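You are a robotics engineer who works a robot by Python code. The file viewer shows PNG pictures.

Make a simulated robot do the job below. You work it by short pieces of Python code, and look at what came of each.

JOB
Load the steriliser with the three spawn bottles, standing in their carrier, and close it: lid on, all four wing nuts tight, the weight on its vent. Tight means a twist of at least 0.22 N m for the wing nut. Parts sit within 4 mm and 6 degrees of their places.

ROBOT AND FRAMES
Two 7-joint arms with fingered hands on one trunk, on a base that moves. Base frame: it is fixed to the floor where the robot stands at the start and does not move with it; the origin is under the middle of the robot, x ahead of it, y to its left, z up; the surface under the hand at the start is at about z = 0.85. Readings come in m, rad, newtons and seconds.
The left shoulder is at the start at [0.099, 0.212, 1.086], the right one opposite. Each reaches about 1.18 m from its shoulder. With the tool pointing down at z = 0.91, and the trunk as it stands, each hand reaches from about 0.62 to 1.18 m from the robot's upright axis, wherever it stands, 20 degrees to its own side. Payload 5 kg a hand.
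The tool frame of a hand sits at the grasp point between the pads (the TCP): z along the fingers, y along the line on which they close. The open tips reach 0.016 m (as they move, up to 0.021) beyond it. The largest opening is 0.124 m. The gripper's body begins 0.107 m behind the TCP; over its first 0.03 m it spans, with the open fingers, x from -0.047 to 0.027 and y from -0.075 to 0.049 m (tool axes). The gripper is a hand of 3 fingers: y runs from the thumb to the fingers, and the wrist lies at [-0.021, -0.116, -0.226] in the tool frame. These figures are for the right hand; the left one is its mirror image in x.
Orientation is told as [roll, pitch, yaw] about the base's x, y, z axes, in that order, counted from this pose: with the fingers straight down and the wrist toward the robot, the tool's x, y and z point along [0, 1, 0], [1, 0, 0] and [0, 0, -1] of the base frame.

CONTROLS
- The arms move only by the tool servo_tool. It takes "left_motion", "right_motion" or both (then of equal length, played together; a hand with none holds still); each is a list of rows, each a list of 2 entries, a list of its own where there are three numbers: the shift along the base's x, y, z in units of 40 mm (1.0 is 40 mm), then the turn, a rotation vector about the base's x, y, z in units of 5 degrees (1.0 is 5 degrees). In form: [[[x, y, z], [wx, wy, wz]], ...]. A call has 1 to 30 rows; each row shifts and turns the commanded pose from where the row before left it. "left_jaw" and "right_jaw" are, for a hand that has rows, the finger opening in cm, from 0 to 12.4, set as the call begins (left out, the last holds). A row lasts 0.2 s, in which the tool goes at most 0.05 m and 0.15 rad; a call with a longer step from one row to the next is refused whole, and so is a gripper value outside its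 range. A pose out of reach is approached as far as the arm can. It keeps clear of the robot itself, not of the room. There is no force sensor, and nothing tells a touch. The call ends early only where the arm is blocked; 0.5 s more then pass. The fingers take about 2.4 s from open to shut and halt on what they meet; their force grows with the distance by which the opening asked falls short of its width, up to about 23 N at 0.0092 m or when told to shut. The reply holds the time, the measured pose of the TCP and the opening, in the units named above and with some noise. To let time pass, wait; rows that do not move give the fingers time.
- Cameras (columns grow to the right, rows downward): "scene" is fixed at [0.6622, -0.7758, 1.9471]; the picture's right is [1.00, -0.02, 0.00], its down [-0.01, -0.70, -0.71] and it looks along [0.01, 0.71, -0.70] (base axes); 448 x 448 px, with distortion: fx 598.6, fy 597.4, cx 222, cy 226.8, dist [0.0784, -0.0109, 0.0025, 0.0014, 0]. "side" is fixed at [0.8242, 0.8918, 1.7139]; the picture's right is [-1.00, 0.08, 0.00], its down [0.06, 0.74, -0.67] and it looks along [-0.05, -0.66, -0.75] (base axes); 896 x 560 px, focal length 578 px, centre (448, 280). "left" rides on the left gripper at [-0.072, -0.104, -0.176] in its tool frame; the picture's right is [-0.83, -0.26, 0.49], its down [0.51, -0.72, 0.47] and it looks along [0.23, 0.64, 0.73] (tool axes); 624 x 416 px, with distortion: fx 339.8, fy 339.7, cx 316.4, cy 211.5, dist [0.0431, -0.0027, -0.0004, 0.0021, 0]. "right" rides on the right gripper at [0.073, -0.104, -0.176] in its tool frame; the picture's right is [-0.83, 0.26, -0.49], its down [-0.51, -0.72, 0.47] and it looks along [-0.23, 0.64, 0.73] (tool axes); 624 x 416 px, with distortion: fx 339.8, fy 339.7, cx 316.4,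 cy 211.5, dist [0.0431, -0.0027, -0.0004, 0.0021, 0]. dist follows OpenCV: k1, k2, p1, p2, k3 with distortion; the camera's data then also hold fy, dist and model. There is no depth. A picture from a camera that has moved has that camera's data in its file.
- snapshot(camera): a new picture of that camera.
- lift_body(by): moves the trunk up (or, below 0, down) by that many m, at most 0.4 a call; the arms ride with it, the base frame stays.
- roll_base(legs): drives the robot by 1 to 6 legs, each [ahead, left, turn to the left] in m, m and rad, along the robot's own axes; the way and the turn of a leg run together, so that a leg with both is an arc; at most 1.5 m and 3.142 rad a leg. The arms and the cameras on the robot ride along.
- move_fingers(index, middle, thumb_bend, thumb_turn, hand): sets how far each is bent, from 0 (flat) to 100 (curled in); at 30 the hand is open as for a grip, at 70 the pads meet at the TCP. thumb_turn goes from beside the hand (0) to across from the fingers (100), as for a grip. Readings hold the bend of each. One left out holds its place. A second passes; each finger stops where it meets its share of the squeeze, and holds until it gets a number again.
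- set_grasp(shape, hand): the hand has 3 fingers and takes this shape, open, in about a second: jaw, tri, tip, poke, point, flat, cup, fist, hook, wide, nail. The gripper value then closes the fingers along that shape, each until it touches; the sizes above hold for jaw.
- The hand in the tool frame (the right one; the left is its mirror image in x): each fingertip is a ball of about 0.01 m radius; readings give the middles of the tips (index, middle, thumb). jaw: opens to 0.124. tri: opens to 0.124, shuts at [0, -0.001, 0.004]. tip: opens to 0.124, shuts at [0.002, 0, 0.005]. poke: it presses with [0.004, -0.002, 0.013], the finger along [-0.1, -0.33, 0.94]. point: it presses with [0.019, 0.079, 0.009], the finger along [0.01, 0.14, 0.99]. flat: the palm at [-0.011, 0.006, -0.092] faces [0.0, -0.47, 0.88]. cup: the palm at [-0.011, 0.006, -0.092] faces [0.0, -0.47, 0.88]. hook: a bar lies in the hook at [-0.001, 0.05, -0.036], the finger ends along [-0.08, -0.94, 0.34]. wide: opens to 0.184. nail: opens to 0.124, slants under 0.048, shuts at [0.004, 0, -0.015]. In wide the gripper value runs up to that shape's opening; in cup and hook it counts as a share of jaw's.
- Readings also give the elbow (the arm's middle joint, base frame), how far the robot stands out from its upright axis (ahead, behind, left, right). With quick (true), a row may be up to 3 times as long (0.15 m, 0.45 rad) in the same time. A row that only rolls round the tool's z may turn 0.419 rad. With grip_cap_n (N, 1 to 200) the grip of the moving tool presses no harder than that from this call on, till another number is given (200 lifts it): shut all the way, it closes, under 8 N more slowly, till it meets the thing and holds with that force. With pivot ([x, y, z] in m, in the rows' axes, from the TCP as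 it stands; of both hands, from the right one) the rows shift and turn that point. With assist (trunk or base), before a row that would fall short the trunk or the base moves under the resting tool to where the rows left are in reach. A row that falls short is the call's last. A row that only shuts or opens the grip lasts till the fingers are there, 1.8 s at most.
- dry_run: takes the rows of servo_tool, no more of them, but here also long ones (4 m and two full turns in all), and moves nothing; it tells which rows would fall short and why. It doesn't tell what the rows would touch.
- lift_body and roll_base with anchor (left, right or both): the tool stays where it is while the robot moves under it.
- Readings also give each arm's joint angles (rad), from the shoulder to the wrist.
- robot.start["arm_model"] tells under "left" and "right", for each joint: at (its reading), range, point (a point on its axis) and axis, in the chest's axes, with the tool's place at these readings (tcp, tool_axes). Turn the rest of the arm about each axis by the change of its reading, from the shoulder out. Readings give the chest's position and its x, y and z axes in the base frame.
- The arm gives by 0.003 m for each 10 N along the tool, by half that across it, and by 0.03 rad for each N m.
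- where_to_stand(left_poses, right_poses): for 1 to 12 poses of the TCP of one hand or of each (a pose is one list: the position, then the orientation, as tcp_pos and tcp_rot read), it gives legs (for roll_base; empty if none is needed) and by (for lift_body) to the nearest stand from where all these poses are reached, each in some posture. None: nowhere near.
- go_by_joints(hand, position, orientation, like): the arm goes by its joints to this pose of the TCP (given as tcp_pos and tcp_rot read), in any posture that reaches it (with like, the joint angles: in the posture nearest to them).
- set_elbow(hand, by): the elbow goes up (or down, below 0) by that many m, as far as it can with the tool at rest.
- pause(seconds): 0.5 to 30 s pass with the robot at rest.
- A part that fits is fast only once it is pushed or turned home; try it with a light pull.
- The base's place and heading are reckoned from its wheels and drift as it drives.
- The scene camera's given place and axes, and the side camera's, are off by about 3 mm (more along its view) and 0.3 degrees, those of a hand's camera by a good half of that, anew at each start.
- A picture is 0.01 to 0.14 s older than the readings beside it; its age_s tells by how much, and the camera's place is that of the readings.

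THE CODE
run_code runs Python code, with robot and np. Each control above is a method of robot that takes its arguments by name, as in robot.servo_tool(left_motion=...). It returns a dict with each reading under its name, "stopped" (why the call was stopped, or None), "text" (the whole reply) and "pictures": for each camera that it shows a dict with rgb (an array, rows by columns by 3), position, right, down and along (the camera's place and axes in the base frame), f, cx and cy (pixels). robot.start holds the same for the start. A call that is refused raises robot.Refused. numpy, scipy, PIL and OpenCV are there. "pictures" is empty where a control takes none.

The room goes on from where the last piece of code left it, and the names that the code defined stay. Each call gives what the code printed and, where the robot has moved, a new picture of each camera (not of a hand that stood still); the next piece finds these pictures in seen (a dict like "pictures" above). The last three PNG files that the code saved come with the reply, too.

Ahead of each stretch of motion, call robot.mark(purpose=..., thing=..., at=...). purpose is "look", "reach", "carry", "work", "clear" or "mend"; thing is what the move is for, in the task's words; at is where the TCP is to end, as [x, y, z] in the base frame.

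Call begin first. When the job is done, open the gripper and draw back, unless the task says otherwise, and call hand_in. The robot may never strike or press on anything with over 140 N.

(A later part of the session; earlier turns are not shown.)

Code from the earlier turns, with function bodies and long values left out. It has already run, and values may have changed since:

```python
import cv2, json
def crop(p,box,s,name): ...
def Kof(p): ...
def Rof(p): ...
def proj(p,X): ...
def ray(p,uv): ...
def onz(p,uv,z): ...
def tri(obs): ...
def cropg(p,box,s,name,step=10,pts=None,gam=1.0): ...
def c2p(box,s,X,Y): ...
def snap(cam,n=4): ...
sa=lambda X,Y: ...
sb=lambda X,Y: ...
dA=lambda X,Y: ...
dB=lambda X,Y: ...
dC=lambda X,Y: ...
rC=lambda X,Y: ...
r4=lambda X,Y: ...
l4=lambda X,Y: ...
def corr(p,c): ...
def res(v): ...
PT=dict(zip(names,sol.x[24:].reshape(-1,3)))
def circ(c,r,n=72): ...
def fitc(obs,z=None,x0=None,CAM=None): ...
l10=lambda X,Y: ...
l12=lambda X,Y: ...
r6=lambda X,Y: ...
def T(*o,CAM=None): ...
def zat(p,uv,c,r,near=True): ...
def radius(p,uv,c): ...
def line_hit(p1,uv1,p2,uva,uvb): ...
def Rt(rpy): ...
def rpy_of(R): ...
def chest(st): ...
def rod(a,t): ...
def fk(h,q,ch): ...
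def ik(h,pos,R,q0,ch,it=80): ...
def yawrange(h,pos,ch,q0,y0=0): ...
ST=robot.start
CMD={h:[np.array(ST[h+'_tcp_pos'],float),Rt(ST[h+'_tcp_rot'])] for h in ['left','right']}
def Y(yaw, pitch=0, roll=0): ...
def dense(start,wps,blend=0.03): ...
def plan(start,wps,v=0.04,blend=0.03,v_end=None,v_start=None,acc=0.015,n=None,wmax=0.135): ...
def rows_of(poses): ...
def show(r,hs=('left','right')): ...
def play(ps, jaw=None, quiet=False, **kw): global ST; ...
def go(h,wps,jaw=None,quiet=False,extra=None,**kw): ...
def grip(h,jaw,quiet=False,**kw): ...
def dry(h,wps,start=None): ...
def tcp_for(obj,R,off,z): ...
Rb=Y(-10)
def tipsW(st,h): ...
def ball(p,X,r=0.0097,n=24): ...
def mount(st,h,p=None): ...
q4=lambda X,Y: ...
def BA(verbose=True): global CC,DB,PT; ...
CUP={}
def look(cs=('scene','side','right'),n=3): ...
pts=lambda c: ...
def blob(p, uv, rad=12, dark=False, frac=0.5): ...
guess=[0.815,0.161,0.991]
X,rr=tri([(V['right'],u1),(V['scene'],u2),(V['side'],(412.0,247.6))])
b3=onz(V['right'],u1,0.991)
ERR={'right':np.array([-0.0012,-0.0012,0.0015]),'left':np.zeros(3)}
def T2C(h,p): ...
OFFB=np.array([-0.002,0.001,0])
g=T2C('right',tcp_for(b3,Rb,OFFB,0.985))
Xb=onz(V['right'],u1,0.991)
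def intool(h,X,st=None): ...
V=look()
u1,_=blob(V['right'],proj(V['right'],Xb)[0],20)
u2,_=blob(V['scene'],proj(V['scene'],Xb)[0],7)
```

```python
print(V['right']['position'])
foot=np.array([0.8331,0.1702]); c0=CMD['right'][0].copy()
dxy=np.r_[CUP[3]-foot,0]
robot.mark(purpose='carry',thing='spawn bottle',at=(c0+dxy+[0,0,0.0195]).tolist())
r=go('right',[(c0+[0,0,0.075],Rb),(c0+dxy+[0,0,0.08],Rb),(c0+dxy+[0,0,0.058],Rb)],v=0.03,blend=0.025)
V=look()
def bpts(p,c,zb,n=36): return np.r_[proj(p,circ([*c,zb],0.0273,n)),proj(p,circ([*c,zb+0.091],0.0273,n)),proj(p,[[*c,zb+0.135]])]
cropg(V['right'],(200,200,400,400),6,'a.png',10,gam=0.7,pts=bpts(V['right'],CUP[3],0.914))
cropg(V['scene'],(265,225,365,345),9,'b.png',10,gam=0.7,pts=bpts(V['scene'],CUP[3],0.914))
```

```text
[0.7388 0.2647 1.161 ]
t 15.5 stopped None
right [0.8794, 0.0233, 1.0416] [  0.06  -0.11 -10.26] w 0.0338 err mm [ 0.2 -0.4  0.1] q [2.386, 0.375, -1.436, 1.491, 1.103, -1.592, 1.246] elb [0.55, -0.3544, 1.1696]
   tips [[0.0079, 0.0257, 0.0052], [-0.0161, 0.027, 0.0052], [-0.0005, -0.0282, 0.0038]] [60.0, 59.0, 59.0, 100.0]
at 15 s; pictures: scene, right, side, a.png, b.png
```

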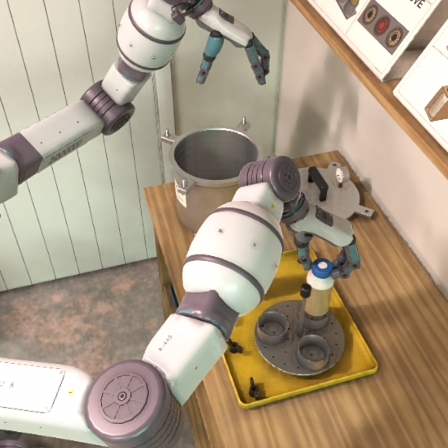

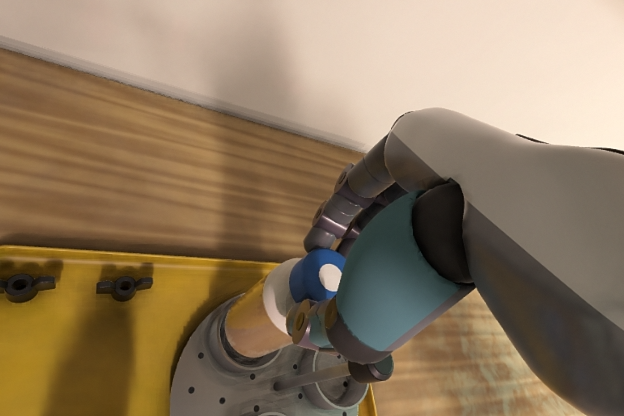

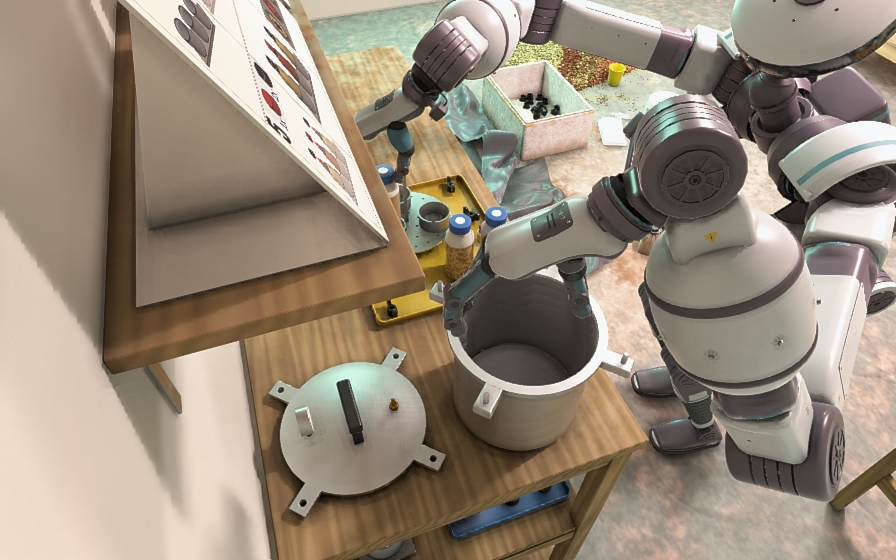

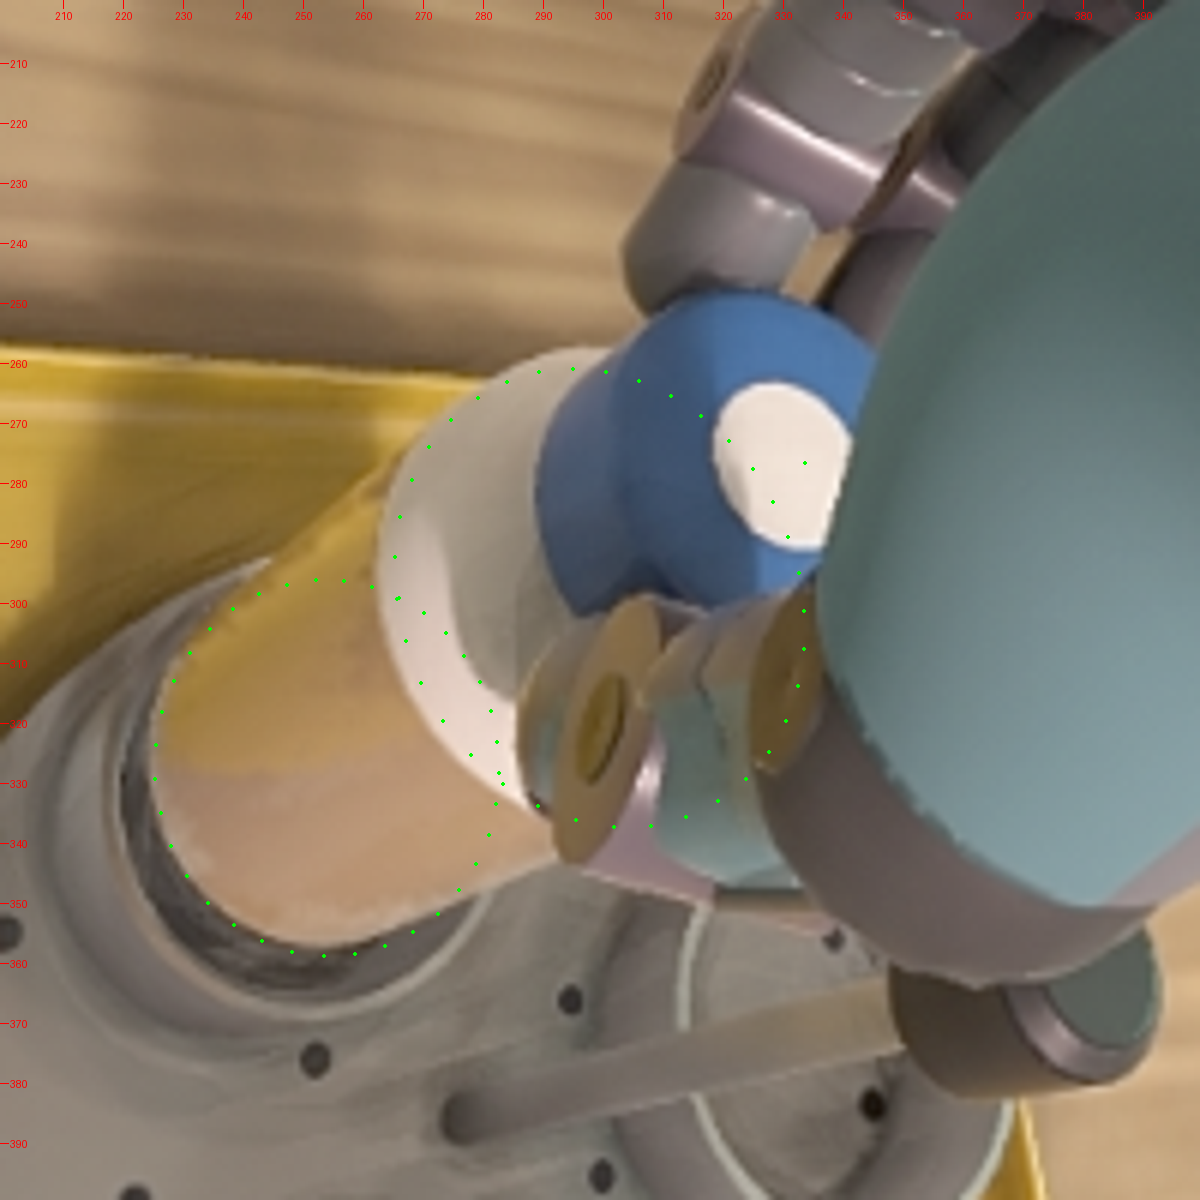

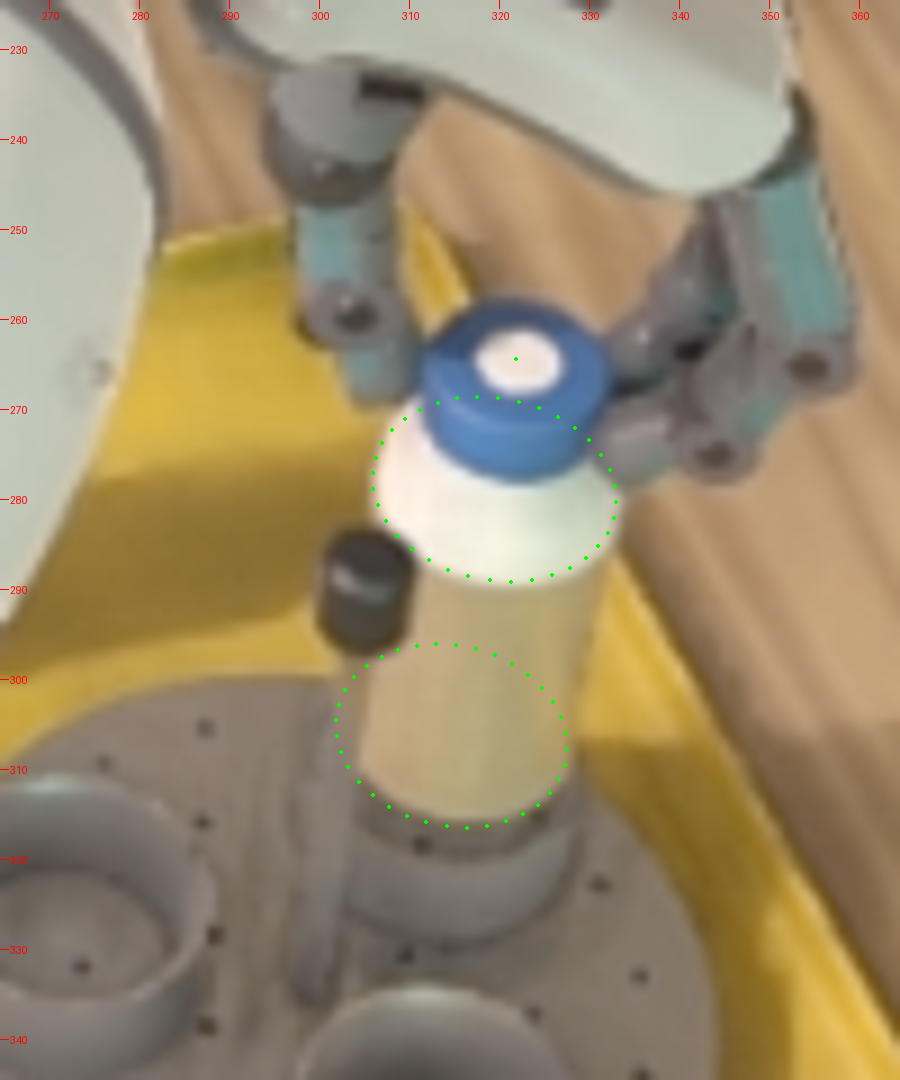

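```python
g=c0+dxy+[0,-0.0008,0.019]
r=go('right',[(g,Rb)],v=0.015)
robot.mark(purpose='clear',thing='spawn bottle',at=(g+[0,0,0.06]).tolist())
r=grip('right',5.8)
ERR['right']=np.array([-0.0008,-0.0012,0.001])
OFFB=np.array([-0.003,0.001,0])
Rb2=Y(58); g2=T2C('right',tcp_for(PT['b2'],Rb2,OFFB,0.985))
robot.mark(purpose='reach',thing='spawn bottle',at=g2.tolist())
r=go('right',[(g+[0,0,0.07],Rb),(g2+[0,0,0.08],Rb2),(g2+[0,0,0.028],Rb2)],blend=0.03)
V=look()
u1,_=blob(V['right'],proj(V['right'],PT['b2'])[0],20); Xb=onz(V['right'],u1,0.991); print(Xb,PT['b2'],intool('right',Xb))
```

```text
t 16.8 stopped None
right [0.8794, 0.0221, 1.006] [  0.06  -0.17 -10.26] w 0.0335 err mm [ 0.2 -0.8  3.5] q [2.363, 0.389, -1.468, 1.52, 1.082, -1.56, 1.278] elb [0.5511, -0.3615, 1.1518]
   tips [[0.0095, 0.0246, 0.0051], [-0.0161, 0.027, 0.0052], [0.0009, -0.0276, 0.0031]] [60.0, 59.0, 59.0, 100.0]
t 18.3 stopped None
right [0.8786, 0.0213, 1.0029] [  0.06   0.11 -10.31] w 0.0568 err mm [-0.6 -1.6  0.4] q [2.361, 0.391, -1.468, 1.522, 1.082, -1.56, 1.279] elb [0.5511, -0.3602, 1.15]
   tips [[0.01, 0.038, 0.0045], [-0.0155, 0.0378, 0.0048], [-0.0003, -0.0397, 0.0043]] [51.0, 52.0, 52.0, 100.0]
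t 21.6 stopped None
right [0.7393, 0.1071, 1.0118] [-0.11  0.11 58.16] w 0.0568 err mm [ 0.9 -0.7 -0.2] q [2.243, 0.469, -1.286, 1.735, 1.487, -1.239, 0.271] elb [0.5411, -0.3957, 1.1066]
   tips [[0.01, 0.038, 0.0045], [-0.0155, 0.0378, 0.0048], [-0.0003, -0.0397, 0.0043]] [51.0, 52.0, 52.0, 100.0]
[0.7419 0.1045 0.991 ] [0.7419 0.1052 0.9909] [-0.0021 -0.0009  0.0208]
at 22 s; pictures: scene, right, side
```

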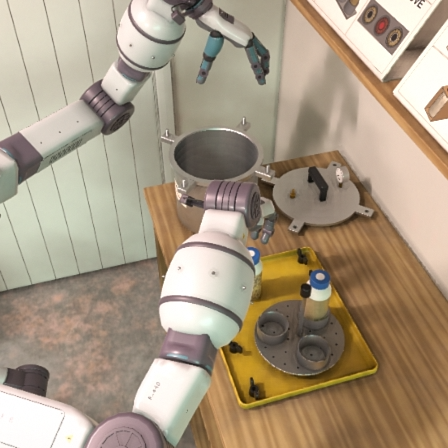

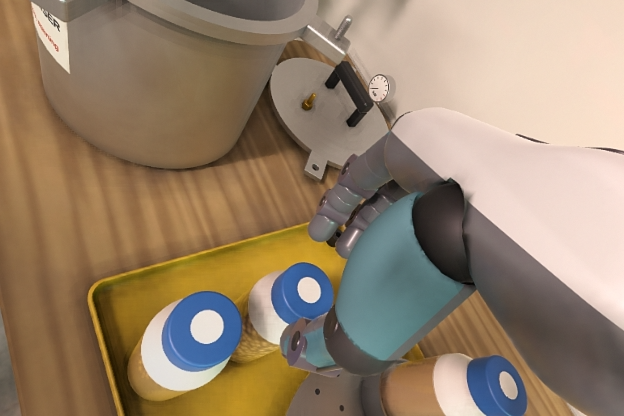

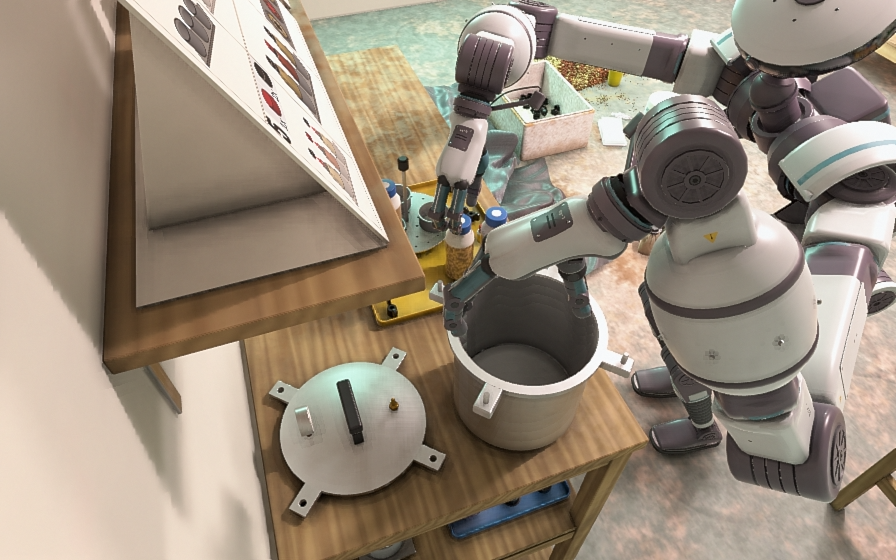

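```python
cropg(V['right'],(10,0,130,100),8,'c.png',0)
g2=g2+Rb2@[0.0007,-0.001,0]
r=go('right',[(g2,Rb2)],v=0.02,quiet=True)
r=grip('right',3.2)
off2=Rb2.T@(np.r_[PT['b2'][:2],g2[2]]-g2)
Rp=Y(30); e=np.r_[CUP[2],g2[2]]-Rp@off2
assert 0.032<ST['right_gripper_width']<0.04
robot.mark(purpose='carry',thing='spawn bottle',at=(e+[0,0,0.02]).tolist())
r=go('right',[(g2+[0,0,0.075],Rb2),([0.775,-0.03,g2[2]+0.085],Y(48)),([0.81,-0.092,g2[2]+0.085],Y(38)),(e+[0,0,0.082],Rp),(e+[0,0,0.059],Rp)],v=0.03,blend=0.022)
V=look()
cropg(V['right'],(200,200,400,400),6,'a.png',10,gam=0.7,pts=bpts(V['right'],CUP[2],0.915))
cropg(V['scene'],(265,255,365,375),9,'b.png',10,gam=0.7,pts=bpts(V['scene'],CUP[2],0.915))
```

```text
t 23.9 stopped None
right [0.7381, 0.1078, 0.985] [-0.11  0.11 58.16] w 0.0362 err mm [0.8 0.4 1. ] q [2.206, 0.476, -1.299, 1.756, 1.45, -1.216, 0.279] elb [0.5381, -0.3989, 1.0912]
   tips [[0.0087, 0.0259, 0.0037], [-0.0161, 0.026, 0.0057], [0.0006, -0.0275, 0.0026]] [60.0, 59.0, 58.0, 100.0]
t 27.2 stopped None
right [0.8593, -0.0772, 1.045] [ 0.17  0.   29.97] w 0.0351 err mm [-1.3 -0.3  2. ] q [2.3, 0.651, -1.299, 1.581, 1.391, -1.306, 0.422] elb [0.5002, -0.477, 1.128]
   tips [[0.0093, 0.0246, 0.0044], [-0.0161, 0.026, 0.0057], [0.0006, -0.0275, 0.0026]] [60.0, 59.0, 58.0, 100.0]
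at 27 s; pictures: scene, right, side, c.png, a.png, b.png
```

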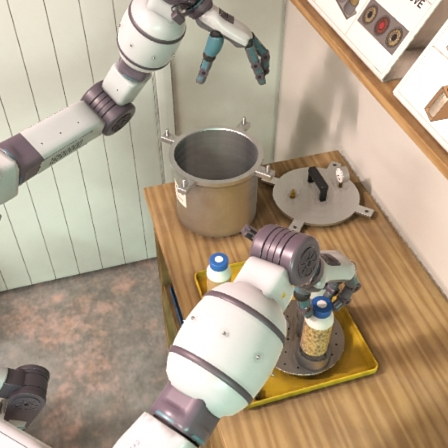

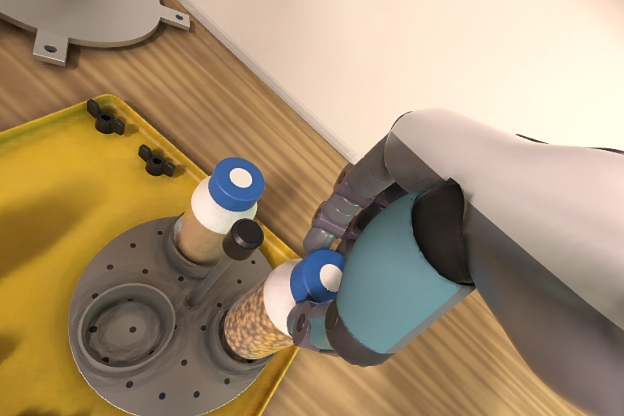

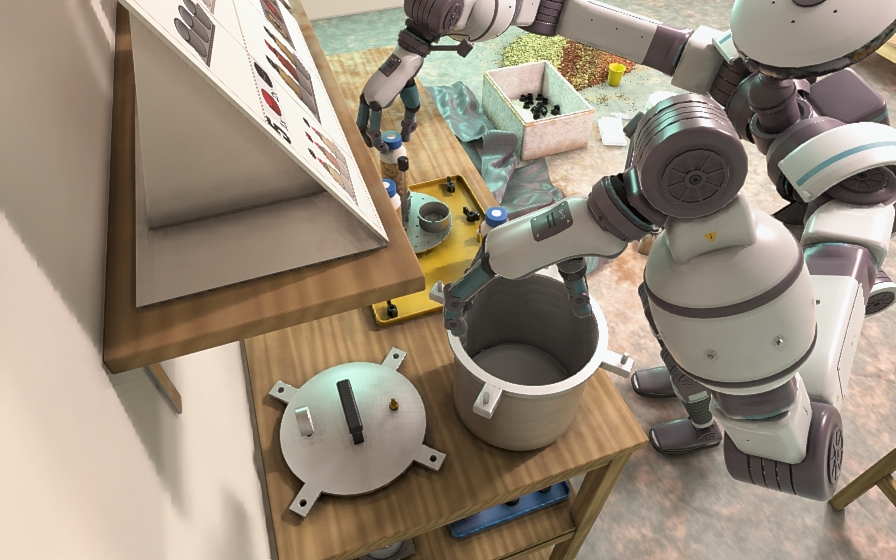

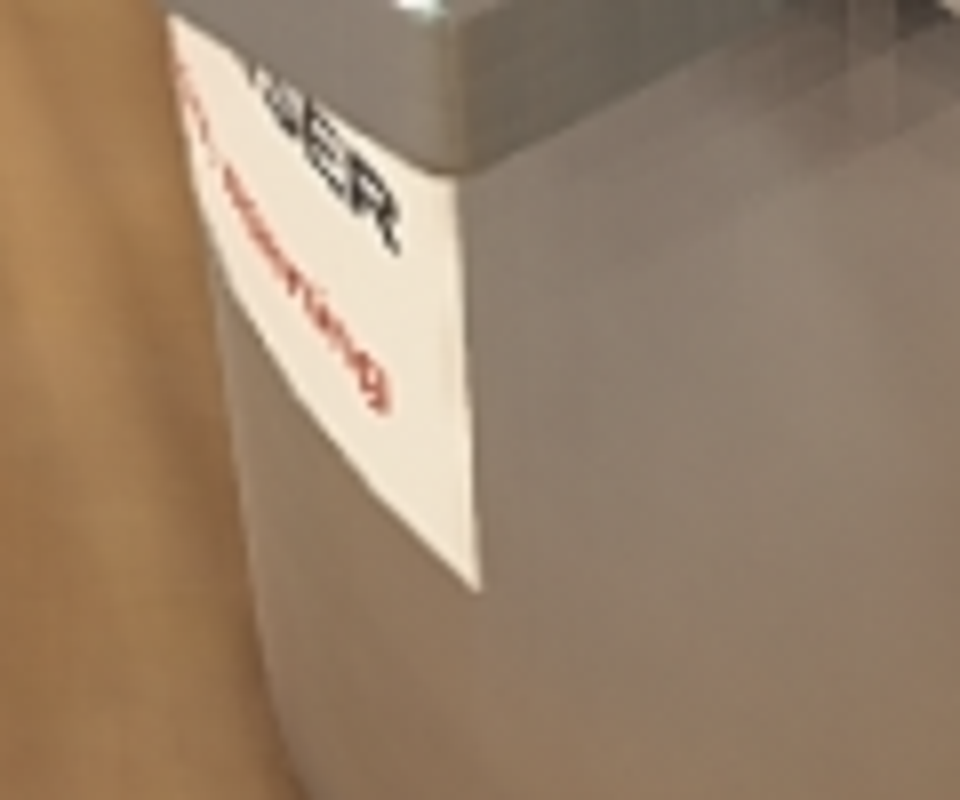

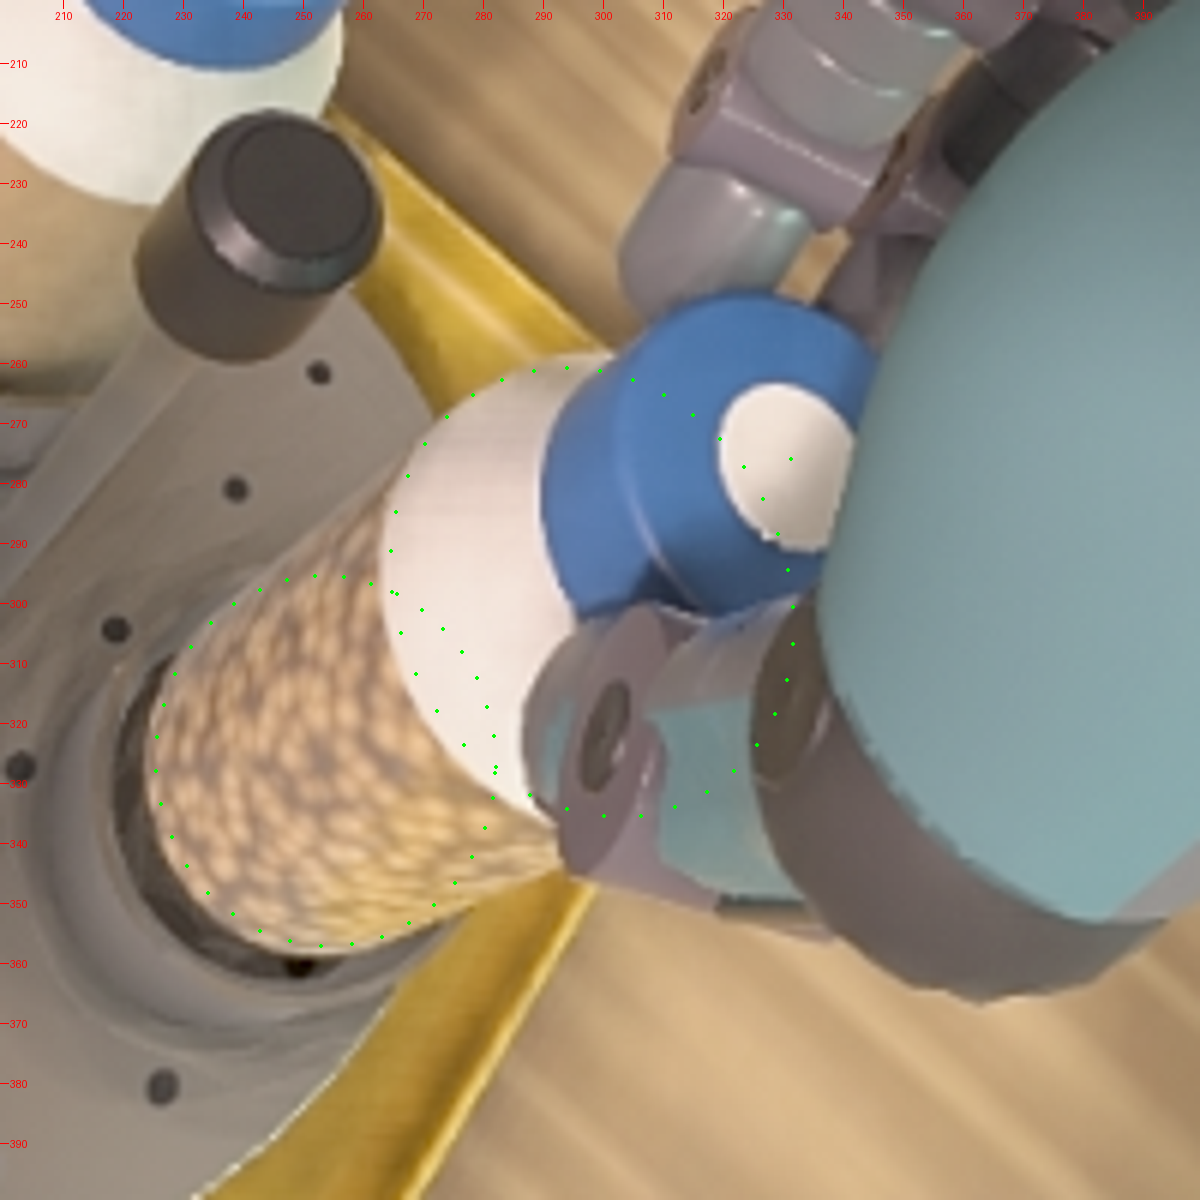

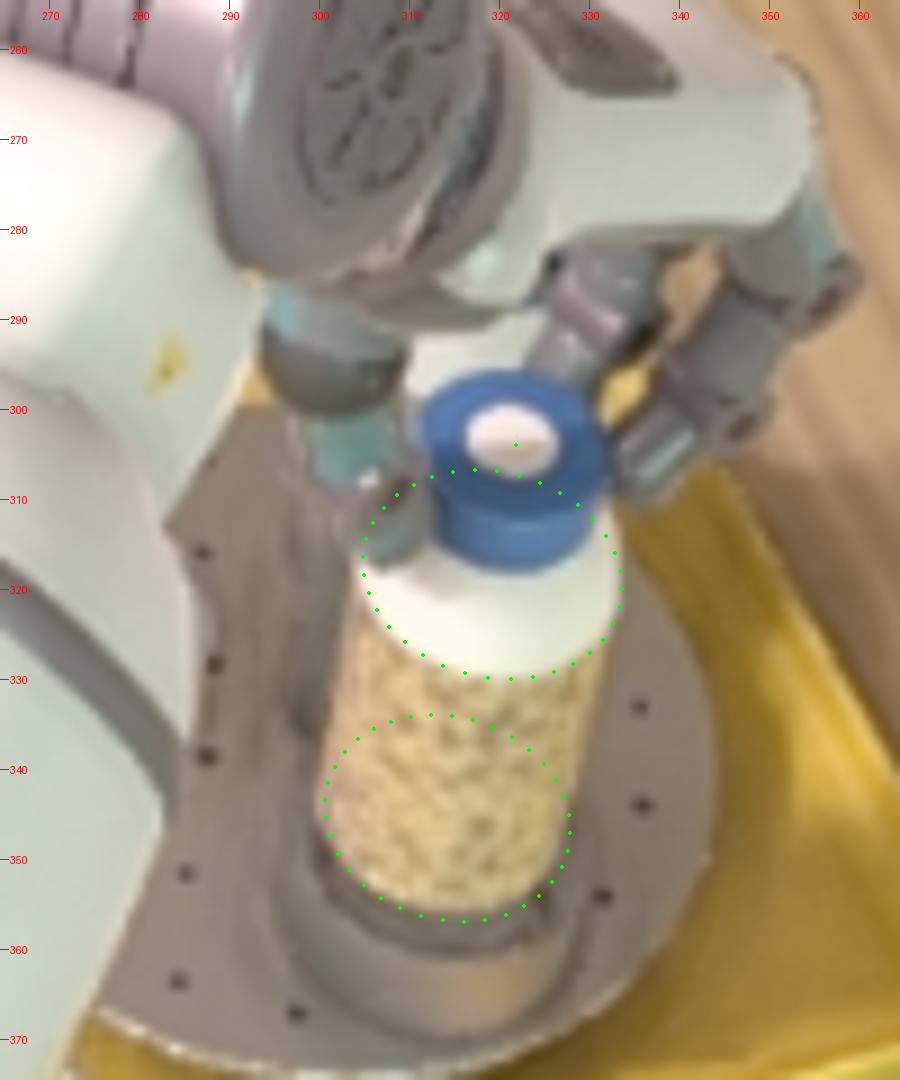

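```python
g=e+[0.001,0,0.0198]
r=go('right',[(g,Rp)],v=0.015,quiet=True)
robot.mark(purpose='clear',thing='spawn bottle',at=(g+[0,0,0.06]).tolist())
r=grip('right',5.8)
ERR['right']=np.array([0.0,-0.0005,0.001])
Rb1=Y(55); g1=T2C('right',tcp_for(PT['b1'],Rb1,OFFB,0.985))
robot.mark(purpose='reach',thing='spawn bottle',at=g1.tolist())
r=go('right',[(g+[0,0,0.075],Rp),(g1+[0,0,0.085],Rb1),(g1+[0,0,0.028],Rb1)],blend=0.03)
V=look()
u1,_=blob(V['right'],proj(V['right'],PT['b1'])[0],20); Xb=onz(V['right'],u1,0.991); print(Xb,PT['b1'],intool('right',Xb))
```

```text
t 29.9 stopped None
right [0.8612, -0.0777, 1.004] [ 0.17  0.   29.97] w 0.0564 err mm [-0.4 -0.8  0.2] q [2.229, 0.665, -1.311, 1.607, 1.34, -1.257, 0.433] elb [0.497, -0.479, 1.1087]
   tips [[0.0092, 0.0379, 0.0048], [-0.0159, 0.0393, 0.0056], [-0.0006, -0.0398, 0.0032]] [52.0, 51.0, 53.0, 100.0]
t 32.6 stopped None
right [0.6679, 0.0912, 1.0118] [ 0.06 -0.17 55.06] w 0.0571 err mm [-0.4 -0.9 -0.2] q [2.243, 0.548, -1.283, 1.951, 1.431, -1.262, 0.475] elb [0.5276, -0.4322, 1.1128]
   tips [[0.0092, 0.0379, 0.0048], [-0.0159, 0.0393, 0.0056], [-0.0006, -0.0398, 0.0032]] [52.0, 51.0, 52.0, 100.0]
[0.6723 0.0905 0.991 ] [0.6726 0.09   0.991 ] [-0.0026  0.0018  0.0208]
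at 33 s; pictures: scene, right, side
```

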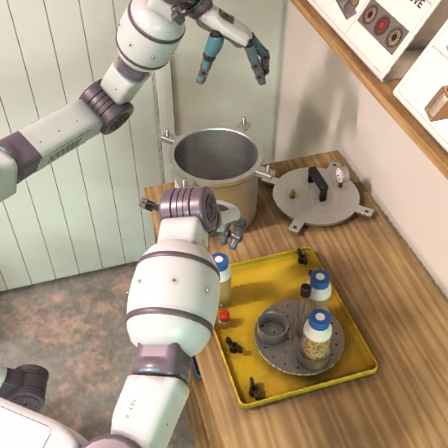

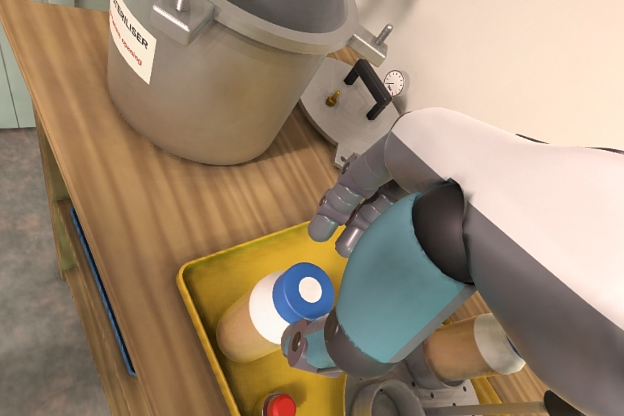

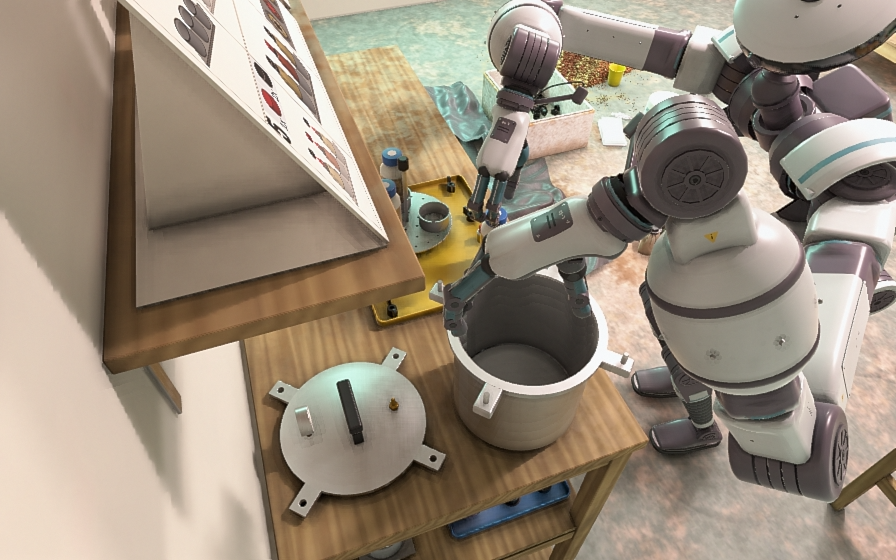

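```python
KEEP={'b1':V}
r=go('right',[(g1,Rb1)],v=0.02,quiet=True)
r=grip('right',3.2)
off1=Rb1.T@(np.r_[Xb[:2],g1[2]]-g1)
Rp=Y(80); e=np.r_[CUP[1],g1[2]]-Rp@off1
assert 0.032<ST['right_gripper_width']<0.04
robot.mark(purpose='carry',thing='spawn bottle',at=(e+[0,0,0.02]).tolist())
r=go('right',[(g1+[0,0,0.08],Rb1),(e+[0,0,0.085],Rp),(e+[0,0,0.059],Rp)],v=0.03,blend=0.025)
V=look()
cropg(V['right'],(200,200,400,400),6,'a.png',10,gam=0.7,pts=bpts(V['right'],CUP[1],0.915))
cropg(V['side'],(380,110,490,250),7,'b.png',10,gam=0.7,pts=bpts(V['side'],CUP[1],0.915))
```

```text
t 34.8 stopped None
right [0.6679, 0.0908, 0.9841] [ 0.06 -0.17 55.06] w 0.0349 err mm [-0.4 -1.3  0.1] q [2.215, 0.557, -1.314, 1.97, 1.393, -1.229, 0.483] elb [0.5247, -0.4352, 1.1021]
   tips [[0.0087, 0.0249, 0.0055], [-0.0161, 0.0265, 0.0048], [0.0002, -0.0283, 0.0036]] [60.0, 59.0, 58.0, 100.0]
t 37.6 stopped None
right [0.7813, -0.0205, 1.0433] [ 0.06  0.23 79.87] w 0.0341 err mm [ 1.2 -1.9  0.3] q [2.192, 0.579, -1.152, 1.539, 1.81, -1.396, -0.408] elb [0.5159, -0.4442, 1.094]
   tips [[0.0087, 0.0249, 0.0055], [-0.0158, 0.0259, 0.0043], [-0.0001, -0.0292, 0.0027]] [60.0, 60.0, 59.0, 100.0]
at 38 s; pictures: scene, right, side, a.png, b.png
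```

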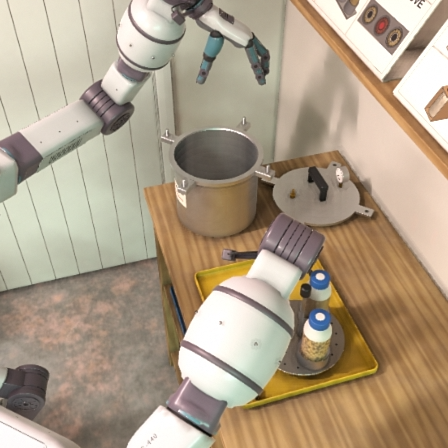

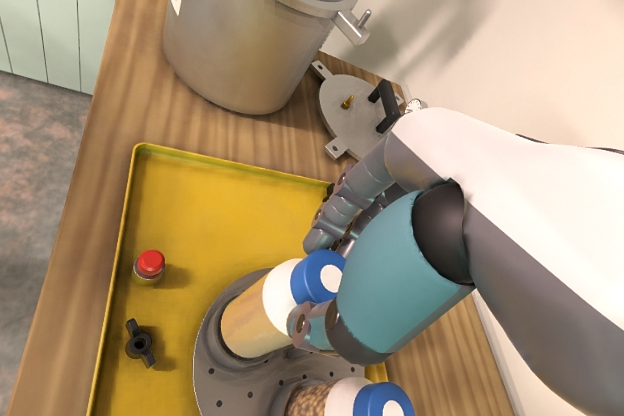

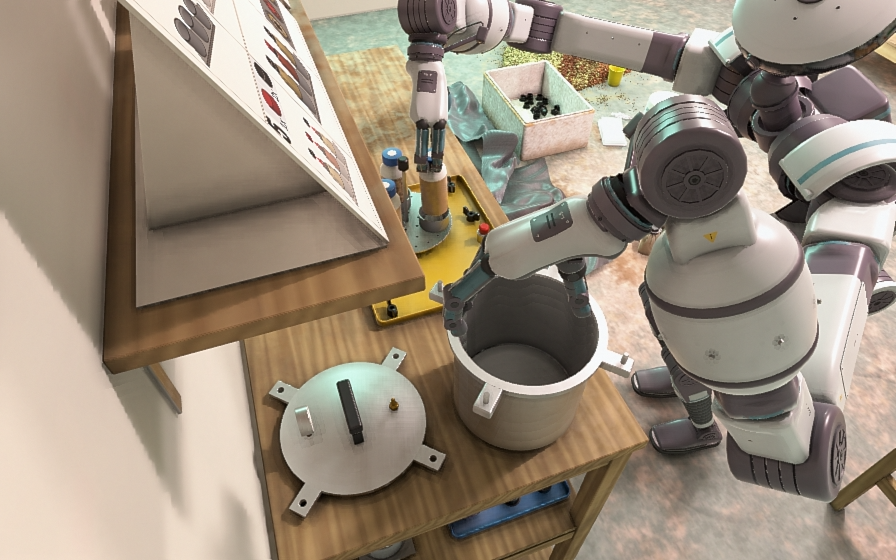

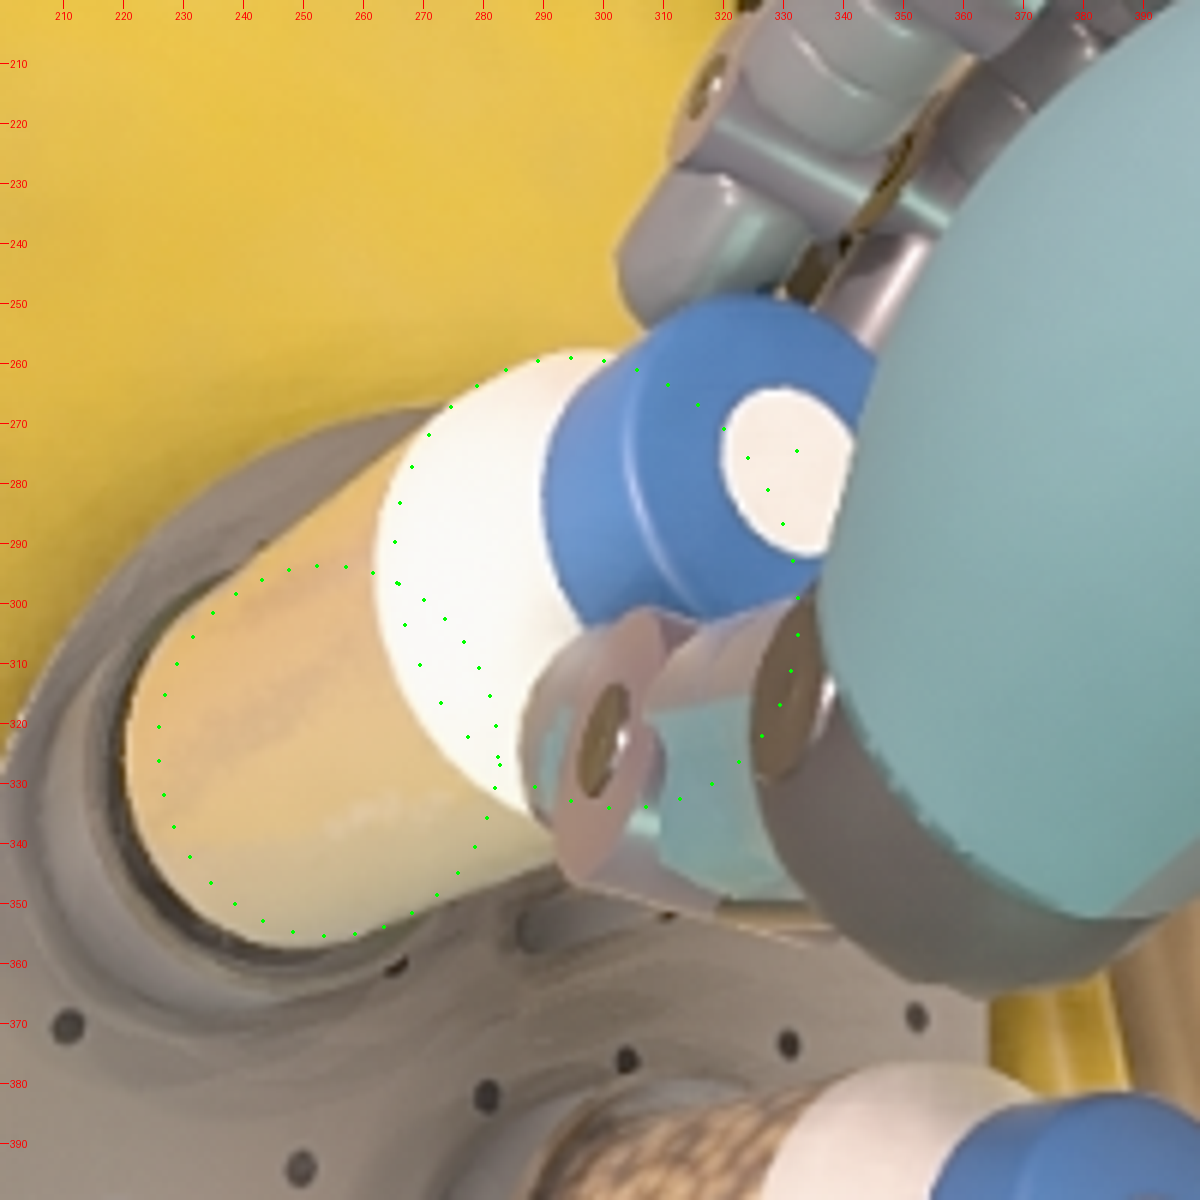

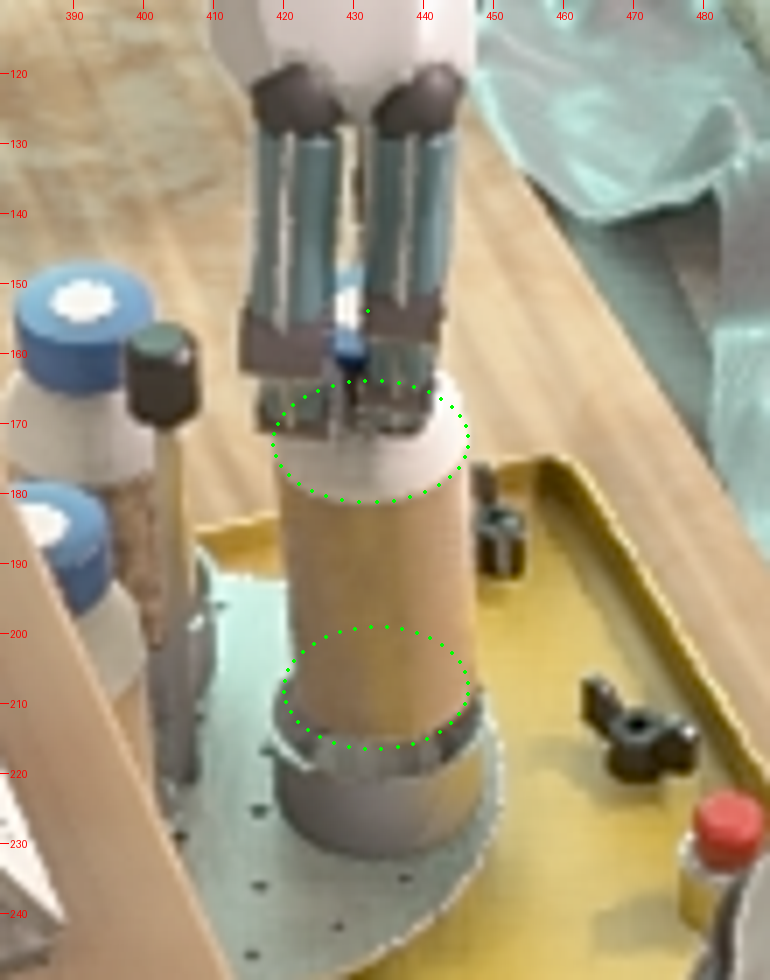

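```python
KEEP['cup1']=V
g=e+[0.0018,0.0008,0.0198]
r=go('right',[(e+[0.003,0.001,0.054],Rp),(e+[0.003,0.001,0.04],Rp),(g,Rp)],v=0.012,blend=0.004,quiet=True)
robot.mark(purpose='clear',thing='spawn bottle',at=(g+[0,0,0.06]).tolist())
r=grip('right',5.4)
Rk=Y(70); gk=T2C('right',tcp_for(PT['knob'],Rk,np.array([-0.003,0.002,0]),1.0255))
robot.mark(purpose='reach',thing='carrier',at=gk.tolist())
pl=plan(CMD['left'],[([0.72,0.68,1.13],Y(-15))],v=0.03)
pr=plan(CMD['right'],[(g+[0,0,0.066],Rp),(gk+[0,0,0.048],Rk),(gk+[0,0,0.032],Rk)],v=0.02,blend=0.015)
print(len(pl),len(pr))
r=play({'left':pl,'right':pr})
V=look(('scene','side','right','left'))
cropg(V['right'],(200,200,400,400),6,'a.png',10,gam=0.7,pts=proj(V['right'],circ(PT['knob'],0.0085,16)))
cropg(V['side'],(370,110,480,250),7,'b.png',10,gam=0.7,pts=proj(V['side'],circ(PT['knob'],0.0085,16)))
```

```text
t 40.4 stopped None
right [0.781, -0.0192, 1.0058] [ 0.06  0.23 79.87] w 0.0539 err mm [-0.9 -1.4  2. ] q [2.15, 0.593, -1.171, 1.567, 1.784, -1.353, -0.417] elb [0.5113, -0.4523, 1.0734]
   tips [[0.0085, 0.0355, 0.0054], [-0.0146, 0.0369, 0.0038], [0.0002, -0.0377, 0.0041]] [53.0, 53.0, 53.0, 100.0]
10 9
t 42.5 stopped None
left [0.7189, 0.678, 1.1296] [ -0.23   0.   -14.84] w 0.1238 err mm [-1.1 -2.  -0.4] q [1.906, 1.194, -0.445, 1.293, 1.377, -1.721, -0.286] elb [0.2925, 0.652, 1.0644]
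   tips [[-0.0082, 0.0708, 0.0042], [0.0164, 0.0719, 0.0046], [-0.0001, -0.0717, 0.0025]] [30.0, 30.0, 30.0, 97.0]
right [0.8359, -0.0269, 1.0567] [ 0.    0.   70.07] w 0.0537 err mm [-0.5 -0.2  0.2] q [2.224, 0.539, -1.175, 1.412, 1.738, -1.368, -0.333] elb [0.5276, -0.4296, 1.1122]
   tips [[0.0085, 0.0355, 0.0054], [-0.0146, 0.0369, 0.0038], [0.0002, -0.0377, 0.0041]] [53.0, 53.0, 53.0, 100.0]
at 43 s; pictures: scene, right, left, side, a.png, b.png
```

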